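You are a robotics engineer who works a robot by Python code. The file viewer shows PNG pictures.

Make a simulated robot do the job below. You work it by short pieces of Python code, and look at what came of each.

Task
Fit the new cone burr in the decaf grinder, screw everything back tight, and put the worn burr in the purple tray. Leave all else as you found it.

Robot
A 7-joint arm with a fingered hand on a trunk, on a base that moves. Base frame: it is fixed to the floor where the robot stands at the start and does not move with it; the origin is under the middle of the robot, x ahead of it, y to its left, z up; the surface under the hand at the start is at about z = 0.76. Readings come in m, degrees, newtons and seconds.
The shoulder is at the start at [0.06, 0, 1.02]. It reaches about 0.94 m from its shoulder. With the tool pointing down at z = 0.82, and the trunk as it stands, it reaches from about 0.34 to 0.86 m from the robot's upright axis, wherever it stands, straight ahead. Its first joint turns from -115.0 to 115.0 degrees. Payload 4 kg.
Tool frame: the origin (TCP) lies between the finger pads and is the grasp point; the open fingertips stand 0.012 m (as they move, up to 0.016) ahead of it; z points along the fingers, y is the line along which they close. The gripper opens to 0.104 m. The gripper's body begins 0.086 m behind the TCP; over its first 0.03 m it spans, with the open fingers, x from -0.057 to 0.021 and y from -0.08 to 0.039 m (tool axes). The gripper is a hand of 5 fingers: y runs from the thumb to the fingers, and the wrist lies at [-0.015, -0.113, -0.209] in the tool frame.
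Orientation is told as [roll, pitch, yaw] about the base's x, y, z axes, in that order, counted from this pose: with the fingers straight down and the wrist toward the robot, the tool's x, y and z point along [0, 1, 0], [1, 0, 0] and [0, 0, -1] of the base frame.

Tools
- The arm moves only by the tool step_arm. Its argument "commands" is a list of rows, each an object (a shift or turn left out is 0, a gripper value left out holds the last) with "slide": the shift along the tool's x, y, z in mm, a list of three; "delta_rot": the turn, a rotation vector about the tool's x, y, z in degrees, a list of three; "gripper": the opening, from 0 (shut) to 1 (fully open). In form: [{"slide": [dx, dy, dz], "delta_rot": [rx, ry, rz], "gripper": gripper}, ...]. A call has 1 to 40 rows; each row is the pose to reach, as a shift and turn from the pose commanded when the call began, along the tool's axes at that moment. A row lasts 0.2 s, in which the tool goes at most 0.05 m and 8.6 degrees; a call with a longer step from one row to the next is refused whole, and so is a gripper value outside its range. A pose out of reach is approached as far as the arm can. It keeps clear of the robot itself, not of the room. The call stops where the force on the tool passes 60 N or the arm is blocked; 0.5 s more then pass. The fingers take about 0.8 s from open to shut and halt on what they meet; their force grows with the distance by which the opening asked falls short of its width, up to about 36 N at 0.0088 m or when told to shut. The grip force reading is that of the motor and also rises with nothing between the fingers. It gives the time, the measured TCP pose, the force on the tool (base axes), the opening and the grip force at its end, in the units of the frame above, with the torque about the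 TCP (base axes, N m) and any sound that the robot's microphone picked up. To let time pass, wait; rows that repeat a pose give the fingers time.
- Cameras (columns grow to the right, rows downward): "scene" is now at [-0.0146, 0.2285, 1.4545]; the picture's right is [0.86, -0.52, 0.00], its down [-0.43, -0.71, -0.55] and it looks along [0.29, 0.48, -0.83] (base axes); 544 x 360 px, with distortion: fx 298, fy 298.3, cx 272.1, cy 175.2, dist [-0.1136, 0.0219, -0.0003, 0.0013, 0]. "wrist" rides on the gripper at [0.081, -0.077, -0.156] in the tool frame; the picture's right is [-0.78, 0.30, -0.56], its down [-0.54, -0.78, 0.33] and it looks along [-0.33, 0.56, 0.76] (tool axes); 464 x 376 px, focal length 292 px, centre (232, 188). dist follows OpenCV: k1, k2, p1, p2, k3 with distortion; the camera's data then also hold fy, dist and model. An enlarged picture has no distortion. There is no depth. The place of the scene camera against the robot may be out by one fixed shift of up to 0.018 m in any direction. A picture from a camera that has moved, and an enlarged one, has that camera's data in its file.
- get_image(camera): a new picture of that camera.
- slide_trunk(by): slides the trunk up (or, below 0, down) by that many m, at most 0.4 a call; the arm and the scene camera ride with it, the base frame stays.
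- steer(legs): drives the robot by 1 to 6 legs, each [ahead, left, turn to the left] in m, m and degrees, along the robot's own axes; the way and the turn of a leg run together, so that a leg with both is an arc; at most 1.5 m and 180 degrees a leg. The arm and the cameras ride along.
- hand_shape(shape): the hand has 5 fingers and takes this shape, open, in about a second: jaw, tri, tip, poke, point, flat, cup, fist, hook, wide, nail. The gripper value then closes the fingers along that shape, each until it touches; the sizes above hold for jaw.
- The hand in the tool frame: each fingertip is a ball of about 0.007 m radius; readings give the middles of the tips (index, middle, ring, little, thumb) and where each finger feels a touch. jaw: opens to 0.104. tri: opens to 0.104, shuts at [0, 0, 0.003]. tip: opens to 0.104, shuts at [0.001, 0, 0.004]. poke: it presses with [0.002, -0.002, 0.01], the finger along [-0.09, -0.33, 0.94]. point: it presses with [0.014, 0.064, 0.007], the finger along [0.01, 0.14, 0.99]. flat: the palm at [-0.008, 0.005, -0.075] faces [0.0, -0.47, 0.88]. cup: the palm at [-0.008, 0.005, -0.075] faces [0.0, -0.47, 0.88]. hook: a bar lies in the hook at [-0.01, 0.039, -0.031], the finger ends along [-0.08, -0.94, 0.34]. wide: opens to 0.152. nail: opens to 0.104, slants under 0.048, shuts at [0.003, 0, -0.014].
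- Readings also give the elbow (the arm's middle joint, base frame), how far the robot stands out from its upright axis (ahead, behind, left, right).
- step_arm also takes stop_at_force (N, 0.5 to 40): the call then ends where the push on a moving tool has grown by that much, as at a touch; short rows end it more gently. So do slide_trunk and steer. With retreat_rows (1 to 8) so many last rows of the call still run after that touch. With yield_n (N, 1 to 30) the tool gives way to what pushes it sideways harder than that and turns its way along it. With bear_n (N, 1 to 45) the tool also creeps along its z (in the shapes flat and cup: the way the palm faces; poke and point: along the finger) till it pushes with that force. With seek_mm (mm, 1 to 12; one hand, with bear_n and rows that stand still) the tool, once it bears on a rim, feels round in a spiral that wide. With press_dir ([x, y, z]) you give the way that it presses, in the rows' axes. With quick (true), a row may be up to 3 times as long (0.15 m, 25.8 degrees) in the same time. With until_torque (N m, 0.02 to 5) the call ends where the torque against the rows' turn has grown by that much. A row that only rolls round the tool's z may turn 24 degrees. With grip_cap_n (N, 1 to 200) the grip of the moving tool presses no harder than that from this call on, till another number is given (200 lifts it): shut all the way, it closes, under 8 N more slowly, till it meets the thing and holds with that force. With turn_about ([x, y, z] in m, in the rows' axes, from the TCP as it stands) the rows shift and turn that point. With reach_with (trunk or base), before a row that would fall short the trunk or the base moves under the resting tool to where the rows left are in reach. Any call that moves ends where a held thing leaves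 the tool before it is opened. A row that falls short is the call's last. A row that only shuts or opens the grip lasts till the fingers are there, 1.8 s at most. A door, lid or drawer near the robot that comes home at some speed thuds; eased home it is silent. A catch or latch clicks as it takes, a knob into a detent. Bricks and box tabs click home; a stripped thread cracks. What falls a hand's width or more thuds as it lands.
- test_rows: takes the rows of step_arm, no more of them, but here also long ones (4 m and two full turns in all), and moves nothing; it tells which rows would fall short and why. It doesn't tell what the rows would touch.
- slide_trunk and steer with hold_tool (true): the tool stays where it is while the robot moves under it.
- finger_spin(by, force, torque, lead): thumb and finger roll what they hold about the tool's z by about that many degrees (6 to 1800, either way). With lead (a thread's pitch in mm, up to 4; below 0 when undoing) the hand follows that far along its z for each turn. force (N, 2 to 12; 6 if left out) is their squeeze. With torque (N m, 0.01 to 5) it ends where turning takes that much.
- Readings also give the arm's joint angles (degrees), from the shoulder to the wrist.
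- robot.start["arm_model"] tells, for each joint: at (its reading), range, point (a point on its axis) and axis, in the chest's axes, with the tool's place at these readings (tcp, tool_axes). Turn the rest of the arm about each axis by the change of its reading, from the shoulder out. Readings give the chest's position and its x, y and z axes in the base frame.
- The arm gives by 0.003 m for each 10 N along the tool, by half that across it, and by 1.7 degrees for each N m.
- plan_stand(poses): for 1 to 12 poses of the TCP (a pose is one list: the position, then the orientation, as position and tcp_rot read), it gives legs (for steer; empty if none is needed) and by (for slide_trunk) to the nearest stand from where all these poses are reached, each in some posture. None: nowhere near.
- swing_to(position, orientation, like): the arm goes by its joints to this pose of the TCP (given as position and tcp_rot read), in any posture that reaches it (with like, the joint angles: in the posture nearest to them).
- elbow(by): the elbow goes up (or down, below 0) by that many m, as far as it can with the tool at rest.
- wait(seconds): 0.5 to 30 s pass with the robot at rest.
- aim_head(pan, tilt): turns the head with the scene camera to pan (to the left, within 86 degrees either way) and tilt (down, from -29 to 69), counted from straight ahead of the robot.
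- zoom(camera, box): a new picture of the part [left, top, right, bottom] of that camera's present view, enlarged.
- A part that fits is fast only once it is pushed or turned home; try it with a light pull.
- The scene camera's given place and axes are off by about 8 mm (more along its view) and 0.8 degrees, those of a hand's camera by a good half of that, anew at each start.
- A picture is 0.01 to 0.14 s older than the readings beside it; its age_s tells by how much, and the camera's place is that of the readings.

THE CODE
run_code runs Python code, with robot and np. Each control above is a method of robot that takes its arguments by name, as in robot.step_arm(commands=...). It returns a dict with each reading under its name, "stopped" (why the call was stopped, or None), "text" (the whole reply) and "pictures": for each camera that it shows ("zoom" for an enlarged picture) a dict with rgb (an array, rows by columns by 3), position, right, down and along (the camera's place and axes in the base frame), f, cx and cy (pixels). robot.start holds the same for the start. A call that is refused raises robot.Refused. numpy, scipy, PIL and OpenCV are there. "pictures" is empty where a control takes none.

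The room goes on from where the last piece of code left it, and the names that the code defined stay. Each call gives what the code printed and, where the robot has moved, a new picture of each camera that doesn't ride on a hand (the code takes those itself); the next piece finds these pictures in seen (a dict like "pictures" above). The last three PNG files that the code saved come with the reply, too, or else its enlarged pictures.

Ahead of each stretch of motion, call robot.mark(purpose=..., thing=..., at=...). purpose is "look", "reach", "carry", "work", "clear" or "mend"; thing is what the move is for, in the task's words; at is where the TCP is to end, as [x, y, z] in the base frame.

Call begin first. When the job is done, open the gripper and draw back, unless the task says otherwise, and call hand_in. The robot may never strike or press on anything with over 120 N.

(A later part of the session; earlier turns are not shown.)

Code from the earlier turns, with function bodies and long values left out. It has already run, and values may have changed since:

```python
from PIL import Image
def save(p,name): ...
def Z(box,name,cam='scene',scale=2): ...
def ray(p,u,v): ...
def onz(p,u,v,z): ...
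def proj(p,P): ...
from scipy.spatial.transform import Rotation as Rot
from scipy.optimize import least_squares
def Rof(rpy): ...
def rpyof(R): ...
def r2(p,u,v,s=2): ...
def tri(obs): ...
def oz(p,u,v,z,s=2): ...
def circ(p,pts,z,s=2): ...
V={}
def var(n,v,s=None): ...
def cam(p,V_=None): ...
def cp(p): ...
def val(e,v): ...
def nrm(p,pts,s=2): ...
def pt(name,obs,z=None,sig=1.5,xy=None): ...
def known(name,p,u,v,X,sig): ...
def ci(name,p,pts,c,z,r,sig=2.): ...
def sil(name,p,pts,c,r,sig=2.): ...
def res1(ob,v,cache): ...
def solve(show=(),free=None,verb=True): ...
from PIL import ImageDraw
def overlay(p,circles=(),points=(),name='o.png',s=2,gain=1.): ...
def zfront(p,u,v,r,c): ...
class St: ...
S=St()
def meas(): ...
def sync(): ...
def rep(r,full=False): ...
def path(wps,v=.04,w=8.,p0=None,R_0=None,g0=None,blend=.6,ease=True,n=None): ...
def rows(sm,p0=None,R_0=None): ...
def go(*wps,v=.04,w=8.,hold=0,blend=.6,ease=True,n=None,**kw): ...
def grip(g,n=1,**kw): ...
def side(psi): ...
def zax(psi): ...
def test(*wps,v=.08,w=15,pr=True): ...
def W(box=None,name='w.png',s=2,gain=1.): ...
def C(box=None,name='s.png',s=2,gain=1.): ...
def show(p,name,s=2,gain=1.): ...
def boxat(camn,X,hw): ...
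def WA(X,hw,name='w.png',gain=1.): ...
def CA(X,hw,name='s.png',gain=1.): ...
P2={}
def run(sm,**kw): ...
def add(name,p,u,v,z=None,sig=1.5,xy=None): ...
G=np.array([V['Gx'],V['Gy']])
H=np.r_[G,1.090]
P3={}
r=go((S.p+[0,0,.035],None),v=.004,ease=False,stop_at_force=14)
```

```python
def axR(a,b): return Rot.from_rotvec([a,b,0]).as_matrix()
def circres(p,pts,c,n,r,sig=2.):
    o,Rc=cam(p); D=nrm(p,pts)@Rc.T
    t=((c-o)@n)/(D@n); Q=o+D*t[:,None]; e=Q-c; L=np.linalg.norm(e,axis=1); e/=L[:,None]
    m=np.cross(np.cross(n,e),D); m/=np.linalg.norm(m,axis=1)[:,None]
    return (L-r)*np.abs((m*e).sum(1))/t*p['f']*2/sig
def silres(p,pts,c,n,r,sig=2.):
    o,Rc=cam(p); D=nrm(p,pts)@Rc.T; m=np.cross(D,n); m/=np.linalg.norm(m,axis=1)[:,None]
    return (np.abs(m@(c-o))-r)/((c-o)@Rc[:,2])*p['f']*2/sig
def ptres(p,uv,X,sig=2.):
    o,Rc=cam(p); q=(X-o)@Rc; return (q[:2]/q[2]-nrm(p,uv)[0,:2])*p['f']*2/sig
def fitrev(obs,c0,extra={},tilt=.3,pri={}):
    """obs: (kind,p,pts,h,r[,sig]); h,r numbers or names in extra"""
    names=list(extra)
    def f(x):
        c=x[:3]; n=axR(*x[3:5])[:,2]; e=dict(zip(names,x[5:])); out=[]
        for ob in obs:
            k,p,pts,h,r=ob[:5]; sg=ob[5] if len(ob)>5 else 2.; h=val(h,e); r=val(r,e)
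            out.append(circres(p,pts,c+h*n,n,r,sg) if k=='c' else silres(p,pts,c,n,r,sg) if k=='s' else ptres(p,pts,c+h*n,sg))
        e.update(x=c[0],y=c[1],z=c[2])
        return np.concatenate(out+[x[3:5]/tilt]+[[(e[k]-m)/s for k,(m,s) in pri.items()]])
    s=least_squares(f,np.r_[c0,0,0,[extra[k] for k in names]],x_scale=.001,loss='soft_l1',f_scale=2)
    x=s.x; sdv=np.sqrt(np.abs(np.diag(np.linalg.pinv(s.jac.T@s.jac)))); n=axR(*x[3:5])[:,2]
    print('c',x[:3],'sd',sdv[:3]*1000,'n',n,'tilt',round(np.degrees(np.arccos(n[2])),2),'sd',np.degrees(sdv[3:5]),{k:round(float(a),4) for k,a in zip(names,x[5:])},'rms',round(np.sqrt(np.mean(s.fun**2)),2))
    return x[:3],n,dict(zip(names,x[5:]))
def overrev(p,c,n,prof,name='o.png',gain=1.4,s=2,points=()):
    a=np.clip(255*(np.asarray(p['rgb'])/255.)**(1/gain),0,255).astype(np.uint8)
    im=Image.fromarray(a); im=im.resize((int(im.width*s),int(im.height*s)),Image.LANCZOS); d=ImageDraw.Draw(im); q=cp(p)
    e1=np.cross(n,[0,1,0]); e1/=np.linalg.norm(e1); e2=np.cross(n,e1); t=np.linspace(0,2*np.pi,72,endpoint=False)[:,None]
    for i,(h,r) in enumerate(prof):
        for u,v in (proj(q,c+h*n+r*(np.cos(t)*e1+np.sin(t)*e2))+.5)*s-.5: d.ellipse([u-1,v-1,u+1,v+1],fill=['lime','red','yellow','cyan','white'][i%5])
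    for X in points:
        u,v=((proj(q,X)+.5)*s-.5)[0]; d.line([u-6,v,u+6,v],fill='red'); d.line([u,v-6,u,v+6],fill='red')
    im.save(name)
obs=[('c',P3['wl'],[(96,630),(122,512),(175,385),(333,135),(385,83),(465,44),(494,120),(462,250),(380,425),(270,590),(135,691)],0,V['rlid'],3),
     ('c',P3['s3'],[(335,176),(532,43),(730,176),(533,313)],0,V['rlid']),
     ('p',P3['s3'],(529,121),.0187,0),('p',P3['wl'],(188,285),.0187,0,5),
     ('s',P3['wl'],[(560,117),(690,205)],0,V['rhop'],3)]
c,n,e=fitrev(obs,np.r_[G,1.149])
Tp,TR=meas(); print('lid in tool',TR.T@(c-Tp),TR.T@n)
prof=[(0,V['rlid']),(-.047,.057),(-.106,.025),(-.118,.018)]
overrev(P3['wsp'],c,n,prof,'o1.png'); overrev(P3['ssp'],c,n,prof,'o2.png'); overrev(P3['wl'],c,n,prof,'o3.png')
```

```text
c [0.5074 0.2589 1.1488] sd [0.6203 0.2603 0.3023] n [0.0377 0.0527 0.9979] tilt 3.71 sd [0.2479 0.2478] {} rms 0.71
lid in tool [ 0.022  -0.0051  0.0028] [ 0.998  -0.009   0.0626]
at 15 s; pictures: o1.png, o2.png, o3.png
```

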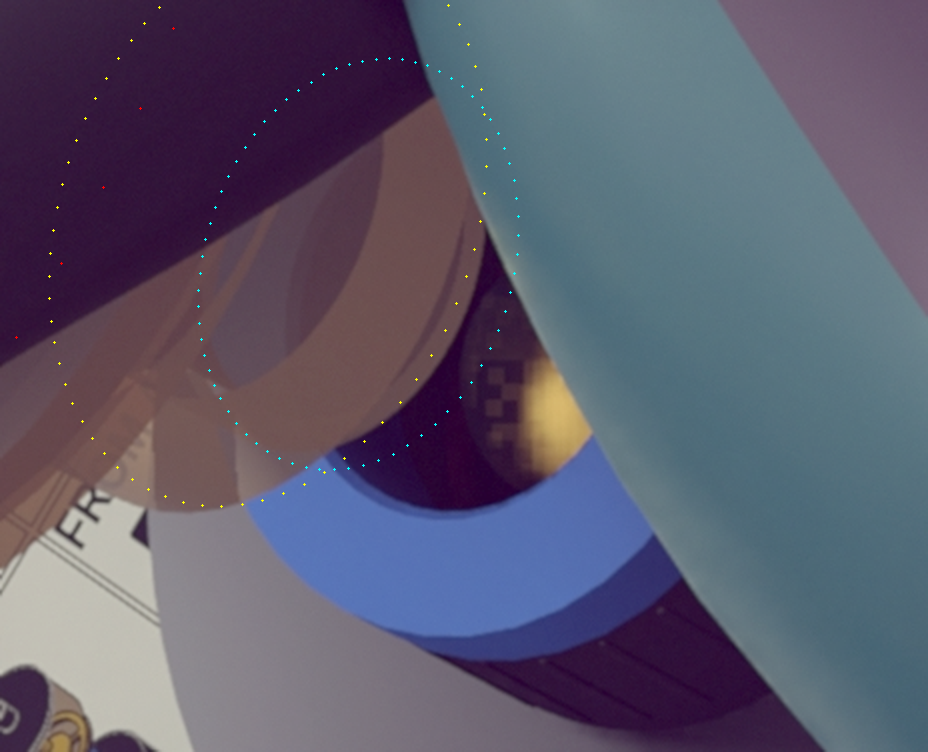

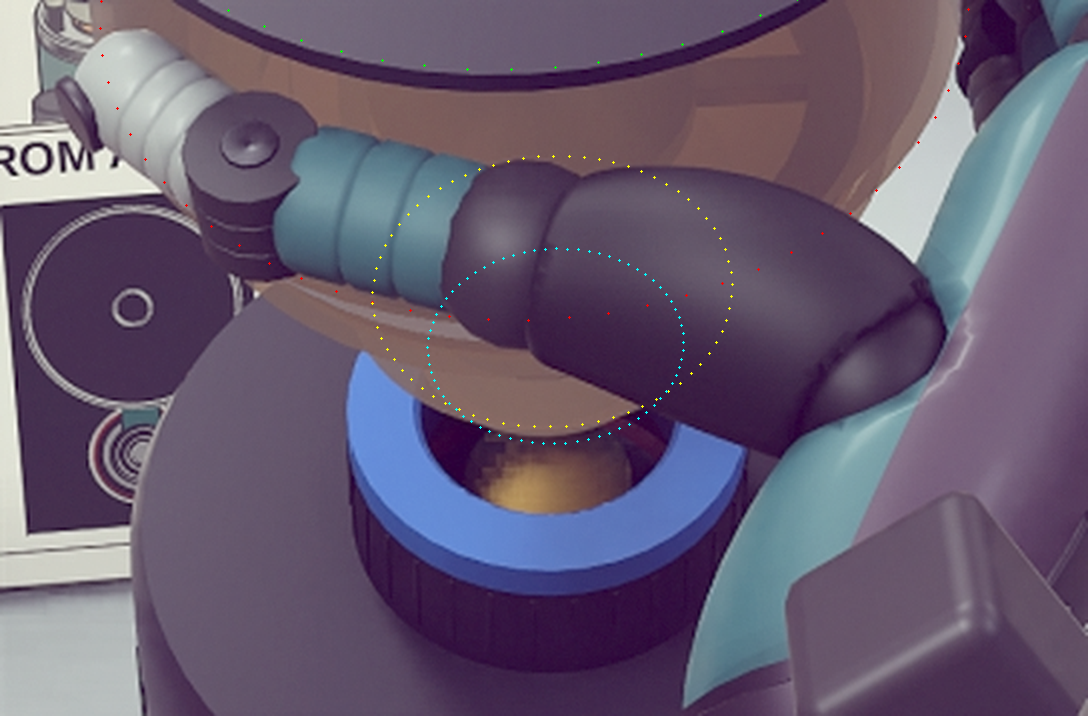

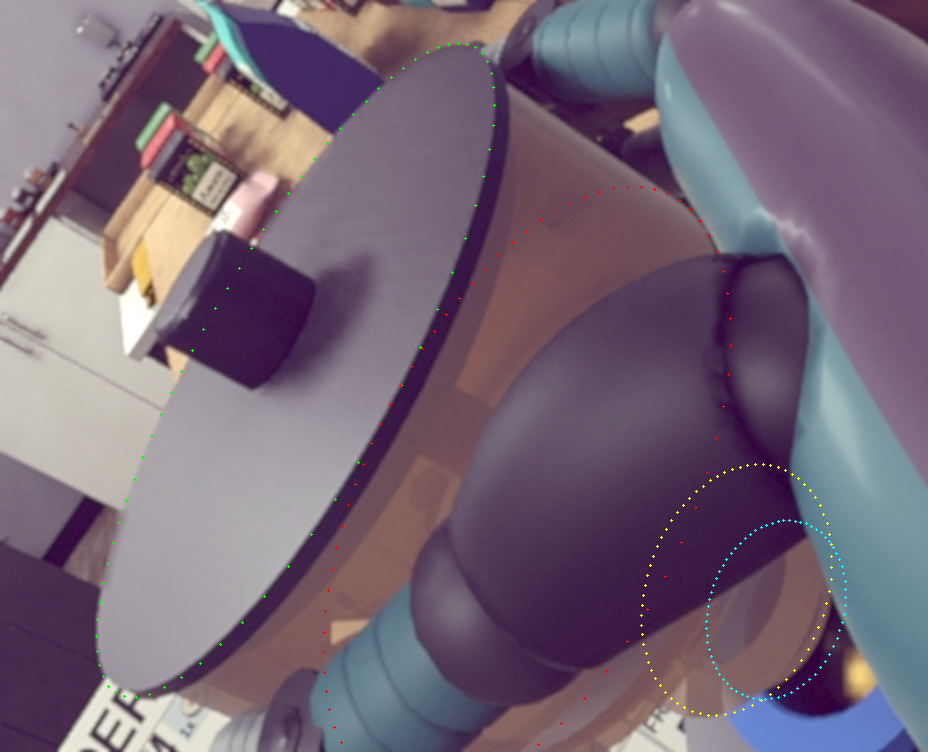

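```python
def Rz(a): return Rot.from_euler('z',a,degrees=True).as_matrix()
def upright(R,nt):
    n=R@nt; ax=np.cross(n,[0,0,1]); s=np.linalg.norm(ax)
    return (Rot.from_rotvec(ax/s*np.arcsin(s)).as_matrix() if s>1e-9 else np.eye(3))@R
hop_c=TR.T@(c-Tp); hop_n=TR.T@n
Rh=upright(side(30),hop_n)
ring=np.array([V['ringx'],V['ringy'],V['zring']])
Pr=ring+[0,0,.114+.028]-Rh@hop_c
wps=[(np.r_[Pr[:2],1.11],Rh),(Pr,Rh)]
sm,t=test(*wps,(Pr-[0,0,.04],None),(Pr-[0,0,.04]-.1*zax(30),None),v=.04,w=8); print(Pr,rpyof(Rh)); assert 'every row' in t
robot.mark(purpose='carry',thing='hopper',at=list(Pr-[0,0,.036]))
r=go(*wps,v=.033,w=6,blend=.8)
print(r['fingertips'])
P4={}
P4['wl']=W([130,140,365,345],'w.png',gain=1.5)
P4['wsp']=W([280,275,400,372],'w2.png',gain=1.4)
P4['s']=CA(ring+[0,0,.08],60,'s.png',gain=1.4)
```

```text
14 every row is in reach

[0.6161 0.0734 0.9078] [ 93.5895   0.5152 -59.9839]
stopp None | clock 18.0 | posit [0.6181, 0.0738, 0.9096] | tcp_r [93.5, 0.4, -60.2] | force [-0.8, -0.2, -2.0] | momen [-0.02, 0.0, 0.0] | openi 0.1053 | gripp 24.2 | joint [-10.2, 83.1, 2.0, 100.4, 17.7, -96.7, 91.8]
    touch: [[0.0066, 0.0506, -0.003], [-0.0113, 0.0509, 0.0055], [-0.025, 0.0506, 0.0008], -, [0.0011, -0.0608, -0.0077]]
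    joints allow a turn about the tool's z of: [130.0, -70.0]
[[0.0054, 0.0551, 0.0041], [-0.0111, 0.0546, 0.0042], [-0.0276, 0.0541, 0.0012], [-0.0436, 0.0587, -0.0199], [0.0019, -0.0669, -0.0024]]
at 18 s; pictures: scene, w.png, w2.png, s.png
```

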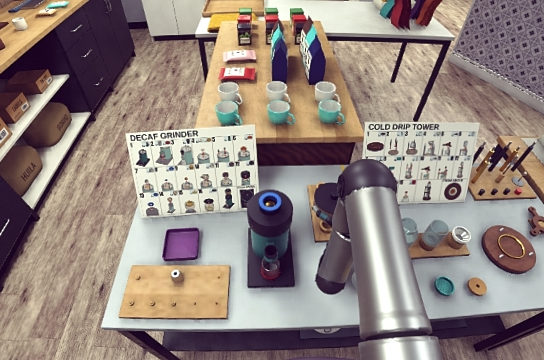

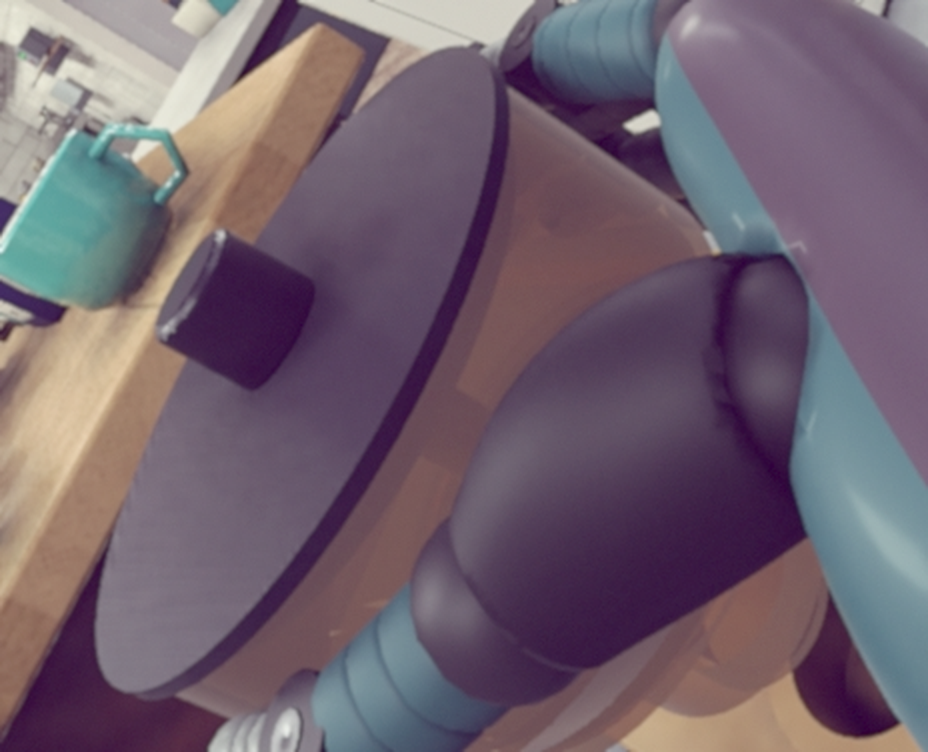

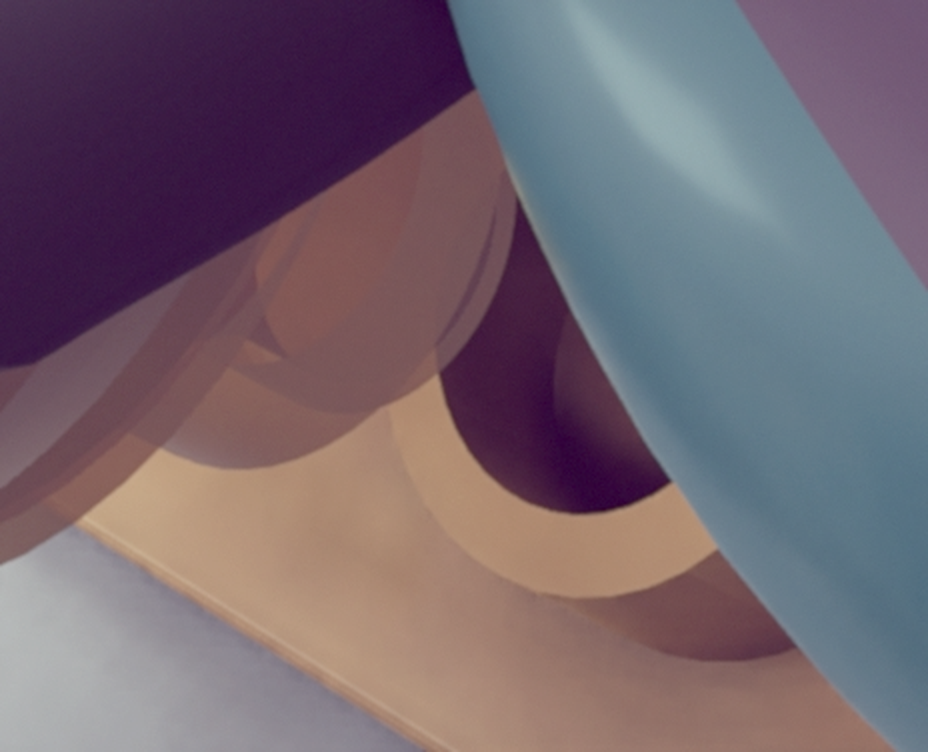

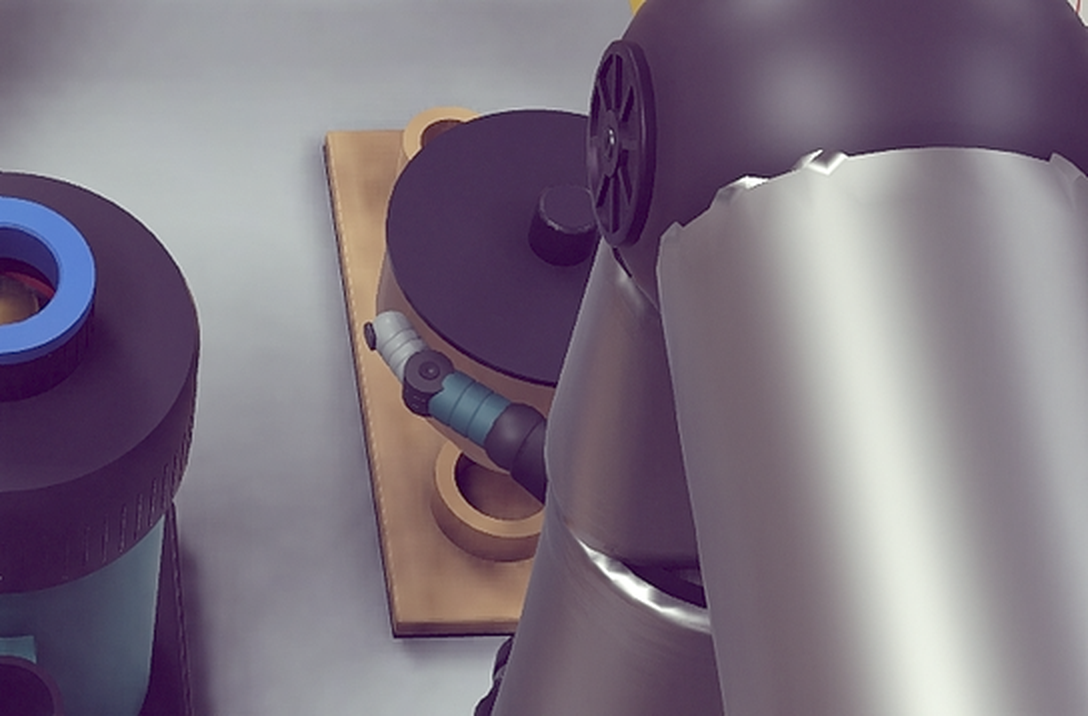

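```python
p=P4['wsp']
ci('ring',p,[(440,380),(462,443),(510,494),(580,514),(668,484)],'ring','zring','rringi',3)
ci('ring',p,[(389,412),(412,490),(470,563),(575,598),(650,587),(716,551)],'ring','zring','rringo',4)
p=P4['s']
ci('ring',p,[(455,475),(475,506),(512,520),(540,514)],'ring','zring','rringi',2)
ci('ring',p,[(435,470),(455,515),(510,537),(445,444)],'ring','zring','rringo',2)
add('tube',p,449,135)  if False else None
P4['col']=CA(np.r_[G,.99],34,'s.png',gain=1.6)
sd=solve(show=('s','w','z','r','G'))
Tp,TR=meas()
obs=[('c',P4['wl'],[(95,630),(120,512),(175,385),(333,135),(385,83),(465,46),(494,120),(462,250),(380,425),(270,590),(135,693)],0,V['rlid'],3),
     ('c',P4['s'],[(387,230),(540,110),(555,381),(430,325),(440,140)],0,V['rlid']),
     ('p',P4['wl'],(189,284),.0187,0,5),
     ('c',P4['wsp'],[(160,447),(240,469),(320,448),(380,412)],'hs','rs',3),
     ('c',P4['wsp'],[(232,363),(290,400),(350,413),(420,385),(470,335),(505,265),(516,205)],'hb','rb',3)]
c,n,e=fitrev(obs,Tp+TR@hop_c,dict(hs=-.106,rs=.0255,hb=-.114,rb=.0175),pri=dict(rb=(.0178,.0005),rs=(.0255,.001)))
print('lid in tool',TR.T@(c-Tp),TR.T@n,'spigot',c+e['hb']*n,'ring',V['ringx'],V['ringy'],V['zring'])
overrev(P4['wsp'],c,n,[(e['hs'],e['rs']),(e['hb'],e['rb'])],'o1.png')
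overlay(P4['wsp'],[(V['ringx'],V['ringy'],V['zring'],V['rringi']),(V['ringx'],V['ringy'],V['zring'],V['rringo'])],name='o2.png')
```

```text
cost 40.0 bad [('fl', 's', 1.9)]
st0=-0.0016(1.2)  sr0=0.0081(1.3)  ss0=0.0015(1.7)  wt0=0.0006(0.8)  wr0=0.0040(3.5)  st1=0.0015(3.6)  sr1=0.0011(2.7)  ss1=-0.0046(2.2)  wt1=0.0016(1.0)  wr1=0.0017(3.0)  st2=0.0059(4.5)  sr2=-0.0096(3.0)  ss2=-0.0034(5.7)  wt2=-0.0036(1.3)  wr2=-0.0008(2.5)  zb=0.7709(3.1)  zt=0.7600(2.0)  zbase=0.7747(3.2)  zpeg=0.7808(3.2)  zpin=0.7771(3.7)  Gx=0.5094(1.3)  Gy=0.2546(0.7)  zcb=0.9294(1.1)  rcb=0.0623(0.6)  zct=0.9815(0.8)  rct=0.0590(0.4)  zlid=1.1121(0.7)  rlid=0.0589(0.3)  rbody=0.0554(0.3)  zcup=0.8379(2.8)  rcup=0.0246(0.3)  zknob=1.1308(0.8)  zseal=1.0060(1.1)  rseal=0.0293(0.5)  rhop=0.0570(0.3)  ringx=0.6147(2.3)  ringy=0.0786(0.7)  zring=0.7883(2.2)  rringo=0.0262(0.3)  rringi=0.0188(0.3)
c [0.6167 0.0808 0.9297] sd [0.6179 0.2605 0.2783] n [-0.0033 -0.0044  1.    ] tilt 0.32 sd [0.1887 0.2319] {'hs': -0.1028, 'rs': 0.027, 'hb': -0.1138, 'rb': 0.0186} rms 0.92
lid in tool [ 0.0199 -0.0069  0.0034] [ 0.9984 -0.0048  0.056 ] spigot [0.617  0.0813 0.816 ] ring 0.6147071870738829 0.07862858727138954 0.7882810744819685
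at 18 s; pictures: s.png, o1.png, o2.png
```

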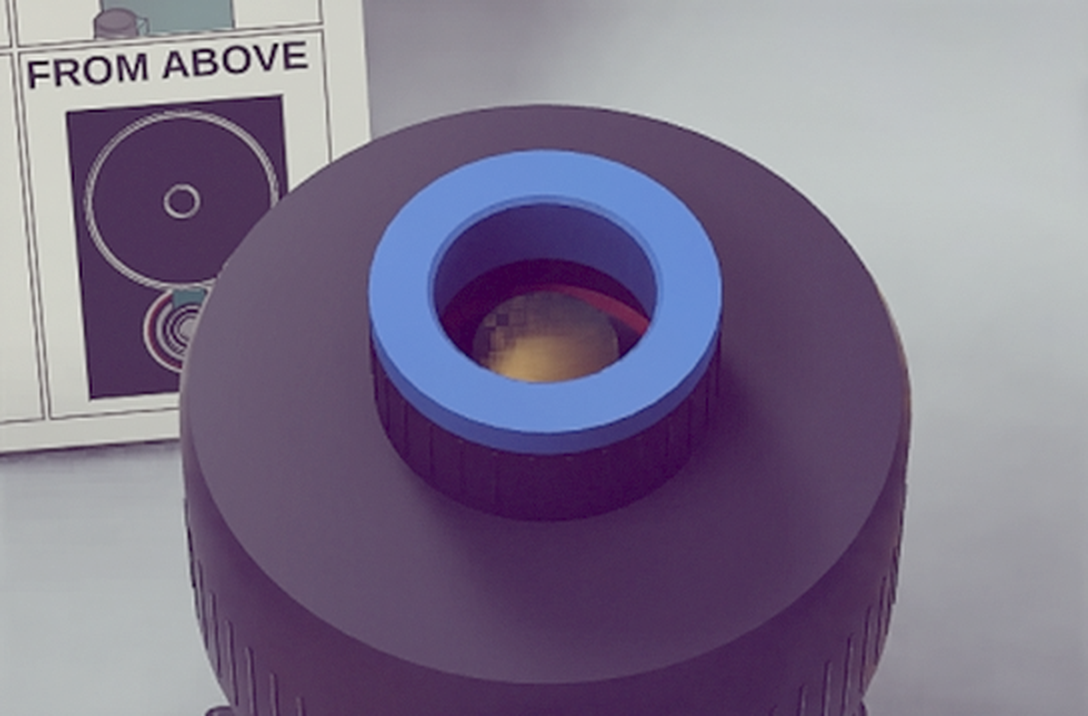

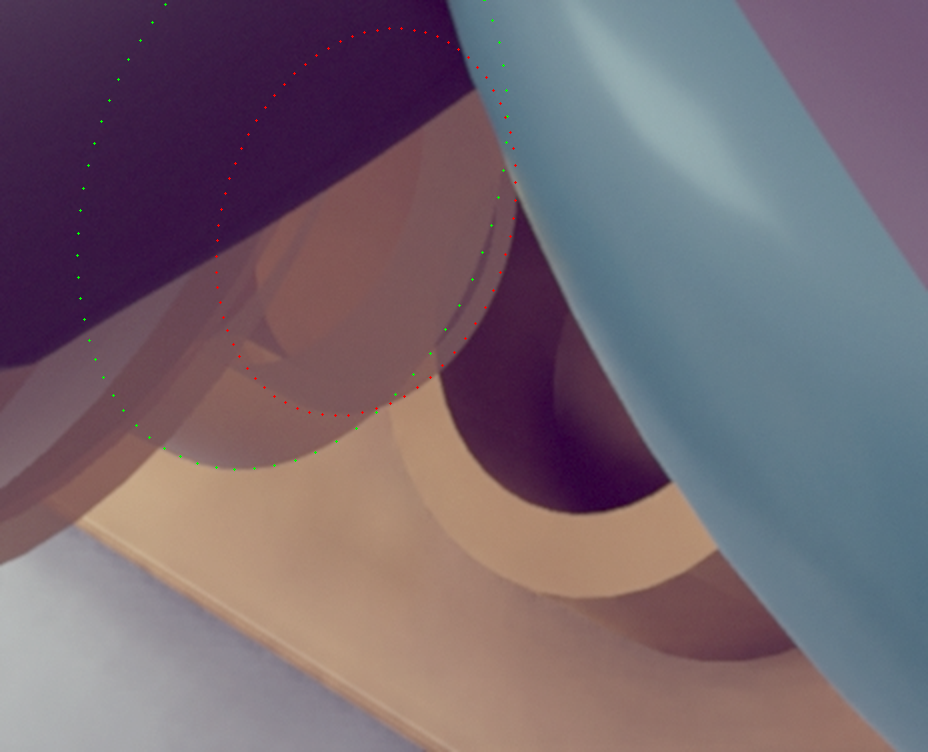

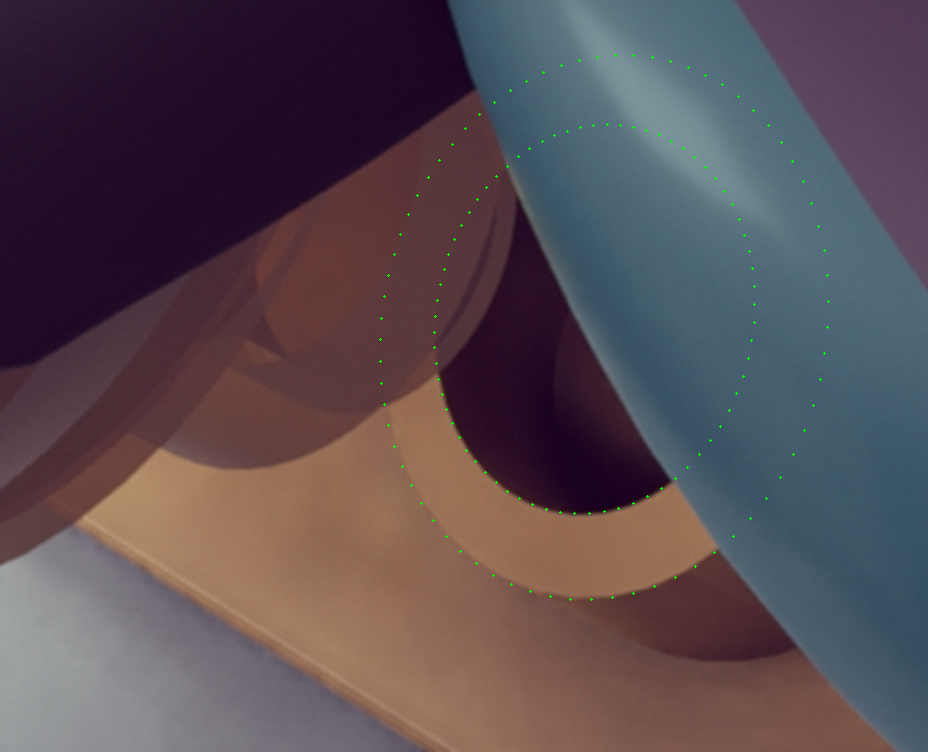

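```python
for nme,p in [('P2',P2['wh']),('P3w',P3['w']),('P3w2',P3['w2']),('P3',P3['wl']),('P4',P4['wl']),('P4b',P4['wsp'])]:
    r=p['r']; R=Rof(r['tcp_rot']); Rc=np.c_[p['right'],p['down'],p['along']]
    print(nme,R.T@(p['position']-np.array(r['position'])),R.T@p['along'],R.T@p['right'],r['chest position'],r['chest axes'][2])
print(robot.get_image(camera='wrist').keys()); print(robot.get_image(camera='wrist')['text'])
print(S.p,S.r['position'])
```

```text
P2 [ 0.0821 -0.0772 -0.1551] [-0.3329  0.5583  0.76  ] [-0.7759  0.2958 -0.5573] [0.0005, 0.0015, 1.1905] [0.0011, 0.0012, 1.0]
P3w [ 0.0814 -0.0779 -0.1564] [-0.3329  0.5576  0.7605] [-0.7745  0.2983 -0.5578] [0.0008, 0.0017, 1.1905] [0.0013, 0.0014, 1.0]
P3w2 [ 0.0816 -0.0773 -0.1565] [-0.3347  0.5546  0.7618] [-0.7747  0.2982 -0.5576] [0.0008, 0.0016, 1.1905] [0.0013, 0.0012, 1.0]
P3 [ 0.0805 -0.077  -0.1547] [-0.3325  0.5573  0.7608] [-0.7756  0.2973 -0.5568] [0.0007, 0.0017, 1.1905] [0.0013, 0.0014, 1.0]
P4 [ 0.0789 -0.079  -0.1549] [-0.3343  0.5545  0.762 ] [-0.7775  0.2949 -0.5556] [0.0023, 0.0014, 1.189] [0.002, 0.001, 1.0]
P4b [ 0.0789 -0.079  -0.1549] [-0.3343  0.5545  0.762 ] [-0.7775  0.2949 -0.5556] [0.0023, 0.0014, 1.189] [0.002, 0.001, 1.0]
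dict_keys(['stopped', 'text', 'taken', 'pictures'])
taken
[0.6161 0.0734 0.9078] [0.6181, 0.0738, 0.9096]
at 18 s; pictures: none, as the robot has not moved
```

```python
def camT(p=None):
    p=p or W(None,None); Rc=np.c_[p['right'],p['down'],p['along']]
    Rct=np.c_[[-0.7757,0.2969,-0.5569],np.cross([-0.3334,0.5565,0.761],[-0.7757,0.2969,-0.5569]),[-0.3334,0.5565,0.761]]
    U,_,Vt=np.linalg.svd(Rc@Rct.T); R=U@Vt
    return np.array(p['position'])-R@np.array([.081,-.0774,-.1556]),R
hop_e=dict(e)
ring=np.array([V['ringx'],V['ringy'],V['zring']]); dxy=np.r_[(ring-(c+e['hb']*n))[:2],0]; p0=S.p.copy()
go((p0+dxy+[0,0,-.022],None),v=.01)
r=go((p0+dxy+[0,0,-.044],None),v=.003,ease=False,stop_at_force=4)
print(r['position'][2]-0.9096, camT()[0])
P4['wsp2']=W([280,275,400,372],'w2.png',gain=1.4)
P4['s2']=CA(ring+[0,0,.05],40,'s.png',gain=1.4)
```

```text
stopp None | clock 19.2 | posit [0.6157, 0.0722, 0.8863] | tcp_r [93.5, 0.4, -60.2] | force [0.8, -1.0, -3.0] | momen [-0.03, 0.0, 0.02] | openi 0.1053 | gripp 23.9 | joint [-9.8, 86.6, 1.8, 97.5, 17.3, -97.2, 92.1]
    touch: [[0.0073, 0.0516, -0.0027], [-0.0121, 0.0509, 0.005], [-0.0242, 0.0509, 0.0011], -, [0.0015, -0.0614, -0.0073]]
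    joints allow a turn about the tool's z of: [120.0, -70.0]
stopp stopped in row 4: the force on the tool changed by as much as was asked; the commanded pose now lies on the row's line, as far along as the tool got | clock 20.4 | posit [0.6152, 0.0696, 0.8837] | tcp_r [93.4, 0.4, -60.2] | force [0.1, -0.8, 0.8] | momen [0.0, 0.03, -0.03] | openi 0.1053 | gripp 24.0 | joint [-9.7, 87.3, 1.8, 97.0, 17.1, -97.2, 92.1]
    touch: [[0.0066, 0.05, -0.0024], [-0.011, 0.0517, 0.0048], [-0.025, 0.0509, 0.0011], -, [0.0023, -0.0627, -0.0074]]
    joints allow a turn about the tool's z of: [120.0, -60.0]
    stopped in row 4: the force on the tool changed by as much as was asked; the commanded pose now lies on the row's line, as far along as the tool got
-0.025899999999999923 [0.6145 0.0693 0.8834]
at 20 s; pictures: scene, w2.png, s.png
```

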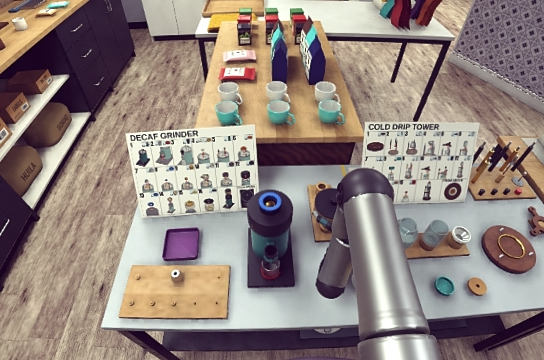

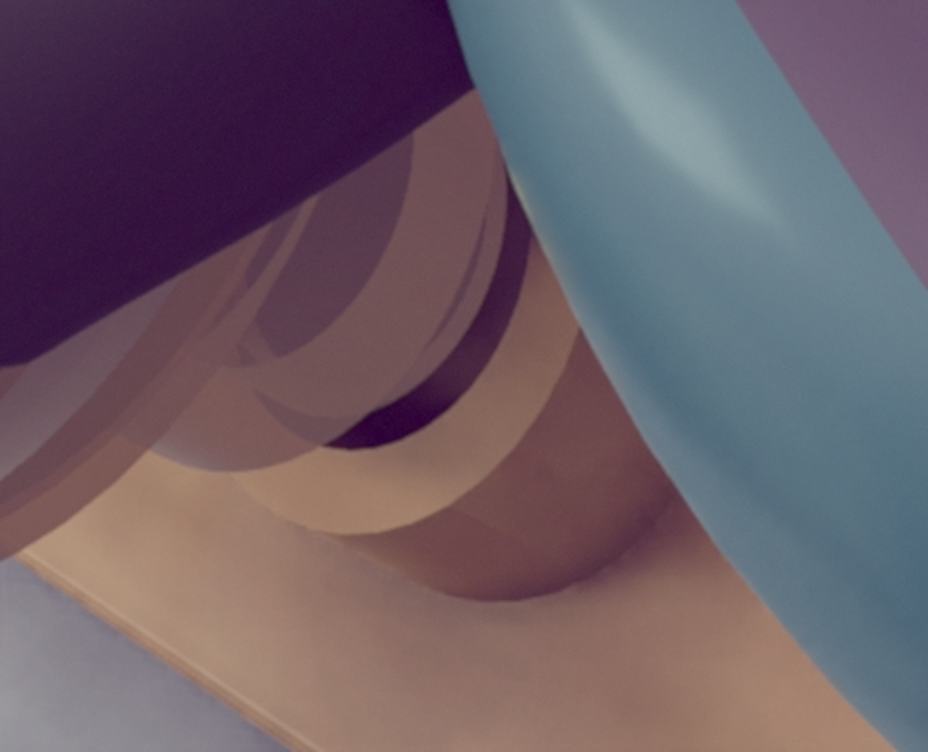

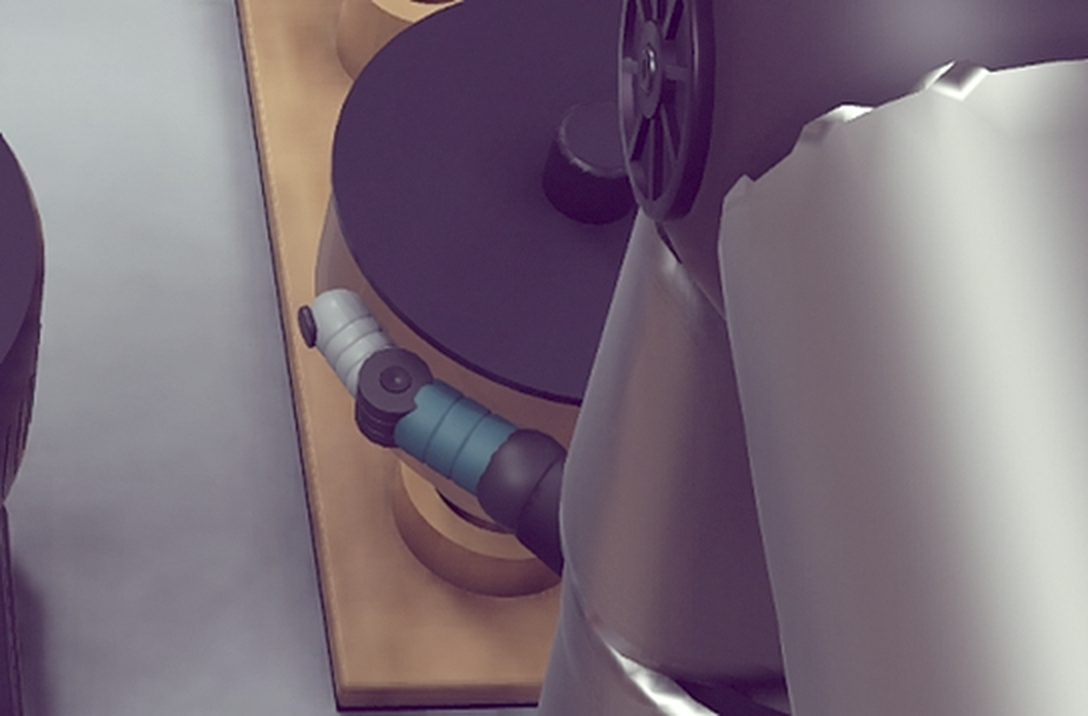

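```python
def circz(p,pts,z,r=None):
    q=cp(p); Q=np.array([oz(q,u,v,z)[:2] for u,v in pts])
    c0=circ(q,pts,z)[0]
    if r is None: return circ(q,pts,z)
    s=least_squares(lambda c:np.linalg.norm(Q-c,axis=1)-r,c0); return s.x,r,round(np.std(s.fun)*1000,2)
p=P4['wsp2']; z=V['zring']
inn=[(255,390),(290,430),(355,450),(420,428),(480,370),(520,290),(531,230)]
out=[(232,472),(290,520),(350,535),(440,512),(520,440),(578,330)]
sp=[(222,365),(280,405),(340,418),(410,388),(465,332),(497,255),(507,190)]
print(circz(p,inn,z),circz(p,out,z),circz(p,sp,z),circz(p,inn,z,.0188),circz(p,sp,z,.018),sep='\n')
p=P4['s2']
print(circz(p,[(435,490),(460,518),(510,534)],z,.0188),circz(p,[(455,506),(480,520),(505,524)],z,.018))
```

```text
(array([0.6143, 0.0762]), np.float64(0.0189), np.float64(0.08))
(array([0.6134, 0.0768]), np.float64(0.0253), np.float64(0.04))
(array([0.6195, 0.075 ]), np.float64(0.02), np.float64(0.31))
(array([0.6142, 0.0763]), 0.0188, np.float64(0.09))
(array([0.6174, 0.0764]), 0.018, np.float64(0.73))
(array([0.6143, 0.0791]), 0.0188, np.float64(0.06)) (array([0.6162, 0.0801]), 0.018, np.float64(0.1))
at 20 s; pictures: none, as the robot has not moved
```

```python
def run(sm,**kw):
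    for i in range(0,len(sm),40):
        c=sm[i:i+40]; p_,R_=S.p.copy(),S.R.copy(); r=robot.step_arm(commands=rows(c),**kw); rep(r); S.g=c[-1][2]
        short='out of reach' in r['text']
        if r['stopped'] and "on the row's line" in r['text'] and 'bear_n' not in kw and 'yield_n' not in kw:
            mp,mR=meas(); best=None; pr=(p_,R_)
            for q in c:
                for t in np.linspace(0,1,41):
                    P=pr[0]+(q[0]-pr[0])*t; R=pr[1]@Rot.from_rotvec(Rot.from_matrix(pr[1].T@q[1]).as_rotvec()*t).as_matrix()
                    dd=np.linalg.norm(P-mp)**2+(.2*Rot.from_matrix(R.T@mR).magnitude())**2
                    if best is None or dd<best[0]: best=(dd,P,R)
                pr=q
            S.p,S.R=best[1:]
        elif r['stopped'] or short or any(k in kw for k in('bear_n','yield_n')): sync()
        else: S.p,S.R=c[-1][0],c[-1][1]
        if r['stopped'] or short: break
    return r
def rep(r,full=False):
    S.r=r; S.log.append({k:v for k,v in r.items() if k!='pictures'})
    keys=('clock','position','tcp_rot','force','moment','opening','gripper_force','joint angles')
    print(' | '.join(f'{k[:5]} {r.get(k)}' for k in keys))
    std=('clock','position','tcp_rot','force:','moment','opening','gripper_force','shape','fingertips','joint angles','elbow','trunk travel','robot x','stands out','chest','head pan')
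    for l in r['text'].split('\n'):
        if full or not l.startswith(std): print('   ',l)
    return r
S.p=np.r_[(p0+dxy)[:2],.8825]; S.R=Rh
p1=S.p+[-.003,-.0004,0]
go((p1+[0,0,.001],None),n=2)
r=go((p1+[0,0,-.018],None),v=.003,ease=False,stop_at_force=5)
P4['wsp3']=W([280,275,400,372],'w2.png',gain=1.4)
P4['s3']=CA(ring+[0,0,.05],40,'s.png',gain=1.4)
```

```text
clock 21.3 | posit [0.6139, 0.0705, 0.8843] | tcp_r [93.5, 0.4, -60.2] | force [1.2, -0.1, -2.1] | momen [-0.04, 0.02, 0.0] | openi 0.1054 | gripp 24.1 | joint [-9.7, 87.1, 1.8, 97.7, 17.1, -97.7, 92.2]
    touch: [[0.0072, 0.05, -0.0025], [-0.0107, 0.0509, 0.0055], [-0.0251, 0.0512, 0.0015], -, [0.0011, -0.0609, -0.0081]]
    joints allow a turn about the tool's z of: [120.0, -60.0]
clock 23.4 | posit [0.6143, 0.0701, 0.8716] | tcp_r [93.4, 0.4, -60.2] | force [-0.4, -0.4, -0.9] | momen [-0.03, 0.02, 0.02] | openi 0.1054 | gripp 24.2 | joint [-9.6, 89.4, 1.9, 95.3, 16.9, -97.7, 92.1]
    touch: [[0.007, 0.0505, -0.0031], [-0.0112, 0.051, 0.0054], [-0.0251, 0.05, 0.0012], -, [0.0025, -0.0621, -0.0082]]
    joints allow a turn about the tool's z of: [110.0, -60.0]
    stopped in row 7: the force on the tool changed by as much as was asked; the commanded pose now lies on the row's line, as far along as the tool got
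at 23 s; pictures: scene, w2.png, s.png
```

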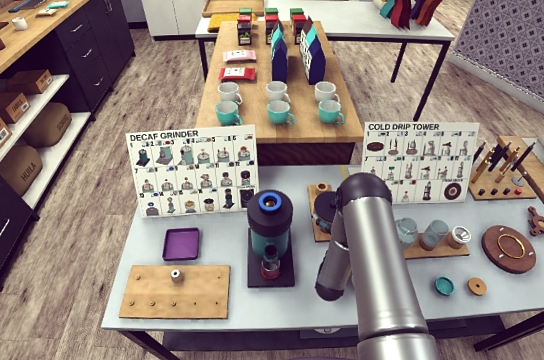

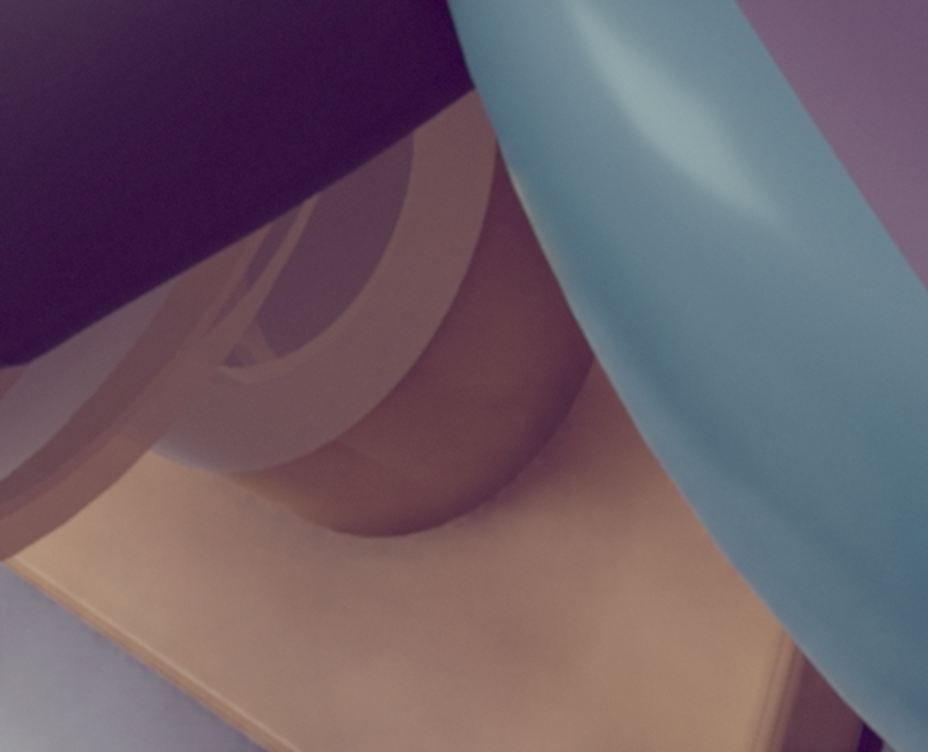

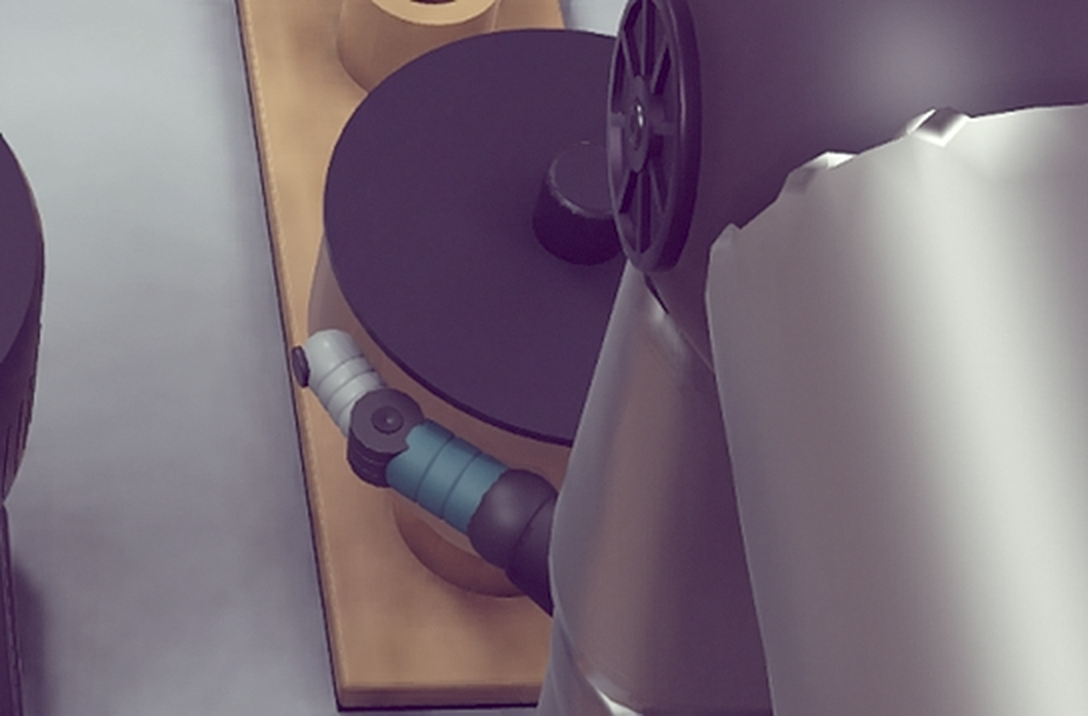

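```python
HOP=dict(p=S.p.copy(),R=S.R.copy(),r=S.log[-1],camT=camT())
p=P4['col']
var('zst',1.006);var('rsi',.0185);var('zneck',.984);var('rneck',.0293)
V['zseal']=1.004
ci('st',p,[(369,288),(545,149),(722,288),(546,433)],'G','zst','rseal',2)
ci('si',p,[(427,290),(545,194),(663,290),(546,384)],'G','zst','rsi',2)
ci('nk',p,[(545,521),(420,478),(672,478)],'G','zneck','rneck',3)
sil('nk',p,[(372,345),(720,345)],'G','rneck',2)
ci('ct',p,[(189,385),(545,684),(902,385),(300,604),(790,604)],'G','zct','rct',4)
sd=solve(show=('z','r','G')); G=np.array([V['Gx'],V['Gy']])
zd=S.R[:,2]*[1,1,0]; yd=S.R[:,1]*[1,1,0]; p=S.p.copy()
wps=[(p-.04*zd-.004*yd+[0,0,.003],None,1),(p-.06*zd+[0,0,.18],[75,0,-60],1),(np.r_[G+[.005,-.03],1.085],[10,0,-60],1),(np.r_[G,1.05],[0,0,-60],1)]
sm,t=test(*wps,v=.04,w=8); assert 'every row' in t
robot.mark(purpose='clear',thing='hopper',at=list(wps[0][0]))
grip(1.0)
robot.mark(purpose='reach',thing='collar',at=list(np.r_[G,.997]))
go(*wps,v=.035,w=7,blend=.6)
r=rep(robot.hand_shape(shape='tri')); print(r['fingertips'])
P5={}
P5['w']=W(gain=1.4); P5['wz']=WA(np.r_[G,.99],110,'w2.png',gain=1.6)
P5['s']=C([230,150,390,280],'s.png',gain=1.3)
```

```text
cost 43.8 bad [('fl', 's', 1.9)]
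zb=0.7708(3.1)  zt=0.7600(2.0)  zbase=0.7749(3.2)  zpeg=0.7804(3.2)  zpin=0.7769(3.7)  Gx=0.5094(1.3)  Gy=0.2546(0.7)  zcb=0.9294(1.1)  rcb=0.0624(0.5)  zct=0.9815(0.8)  rct=0.0593(0.3)  zlid=1.1119(0.7)  rlid=0.0589(0.3)  rbody=0.0554(0.3)  zcup=0.8376(2.8)  rcup=0.0246(0.3)  zknob=1.1306(0.8)  zseal=1.0056(1.1)  rseal=0.0292(0.2)  rhop=0.0570(0.2)  ringx=0.6143(2.2)  ringy=0.0785(0.7)  zring=0.7886(2.2)  rringo=0.0261(0.3)  rringi=0.0187(0.3)  zst=1.0080(0.9)  rsi=0.0195(0.2)  zneck=0.9828(1.2)  rneck=0.0290(0.2)
15 every row is in reach

clock 25.0 | posit [0.6142, 0.0711, 0.8702] | tcp_r [93.4, 0.5, -60.2] | force [-1.2, 0.2, 0.6] | momen [0.02, 0.04, 0.02] | openi 0.1517 | gripp 0.1 | joint [-9.6, 89.4, 2.0, 95.3, 16.9, -97.6, 92.2]
    mean force: [-0.72, 0.86, 0.62]
    touch: [-, -, -, -, [-0.0034, -0.0536, -0.0276]]
    joints allow a turn about the tool's z of: [110.0, -60.0]
clock 29.3 | posit [0.5111, 0.2544, 1.0486] | tcp_r [0.2, -0.2, -60.2] | force [0.4, 0.4, 0.5] | momen [-0.03, -0.02, 0.03] | openi 0.1517 | gripp 0.0 | joint [-34.4, 40.3, 11.6, 84.9, 134.1, -73.0, -54.6]
    joints allow a turn about the tool's z of: [250.0, -120.0]
clock 30.2 | posit [0.5111, 0.254, 1.0484] | tcp_r [0.2, -0.2, -60.2] | force [-0.5, -0.1, 0.5] | momen [0.0, 0.01, 0.0] | openi 0.1021 | gripp 0.1 | joint [-34.4, 40.3, 11.6, 85.0, 134.1, -72.9, -54.5]
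[[0.0094, 0.0585, 0.0026], [-0.0089, 0.0597, 0.0035], [-0.0256, -0.0049, -0.0516], [-0.037, -0.009, -0.0538], [0.0034, -0.0599, 0.0019]]
at 30 s; pictures: scene, w.png, w2.png, s.png
```

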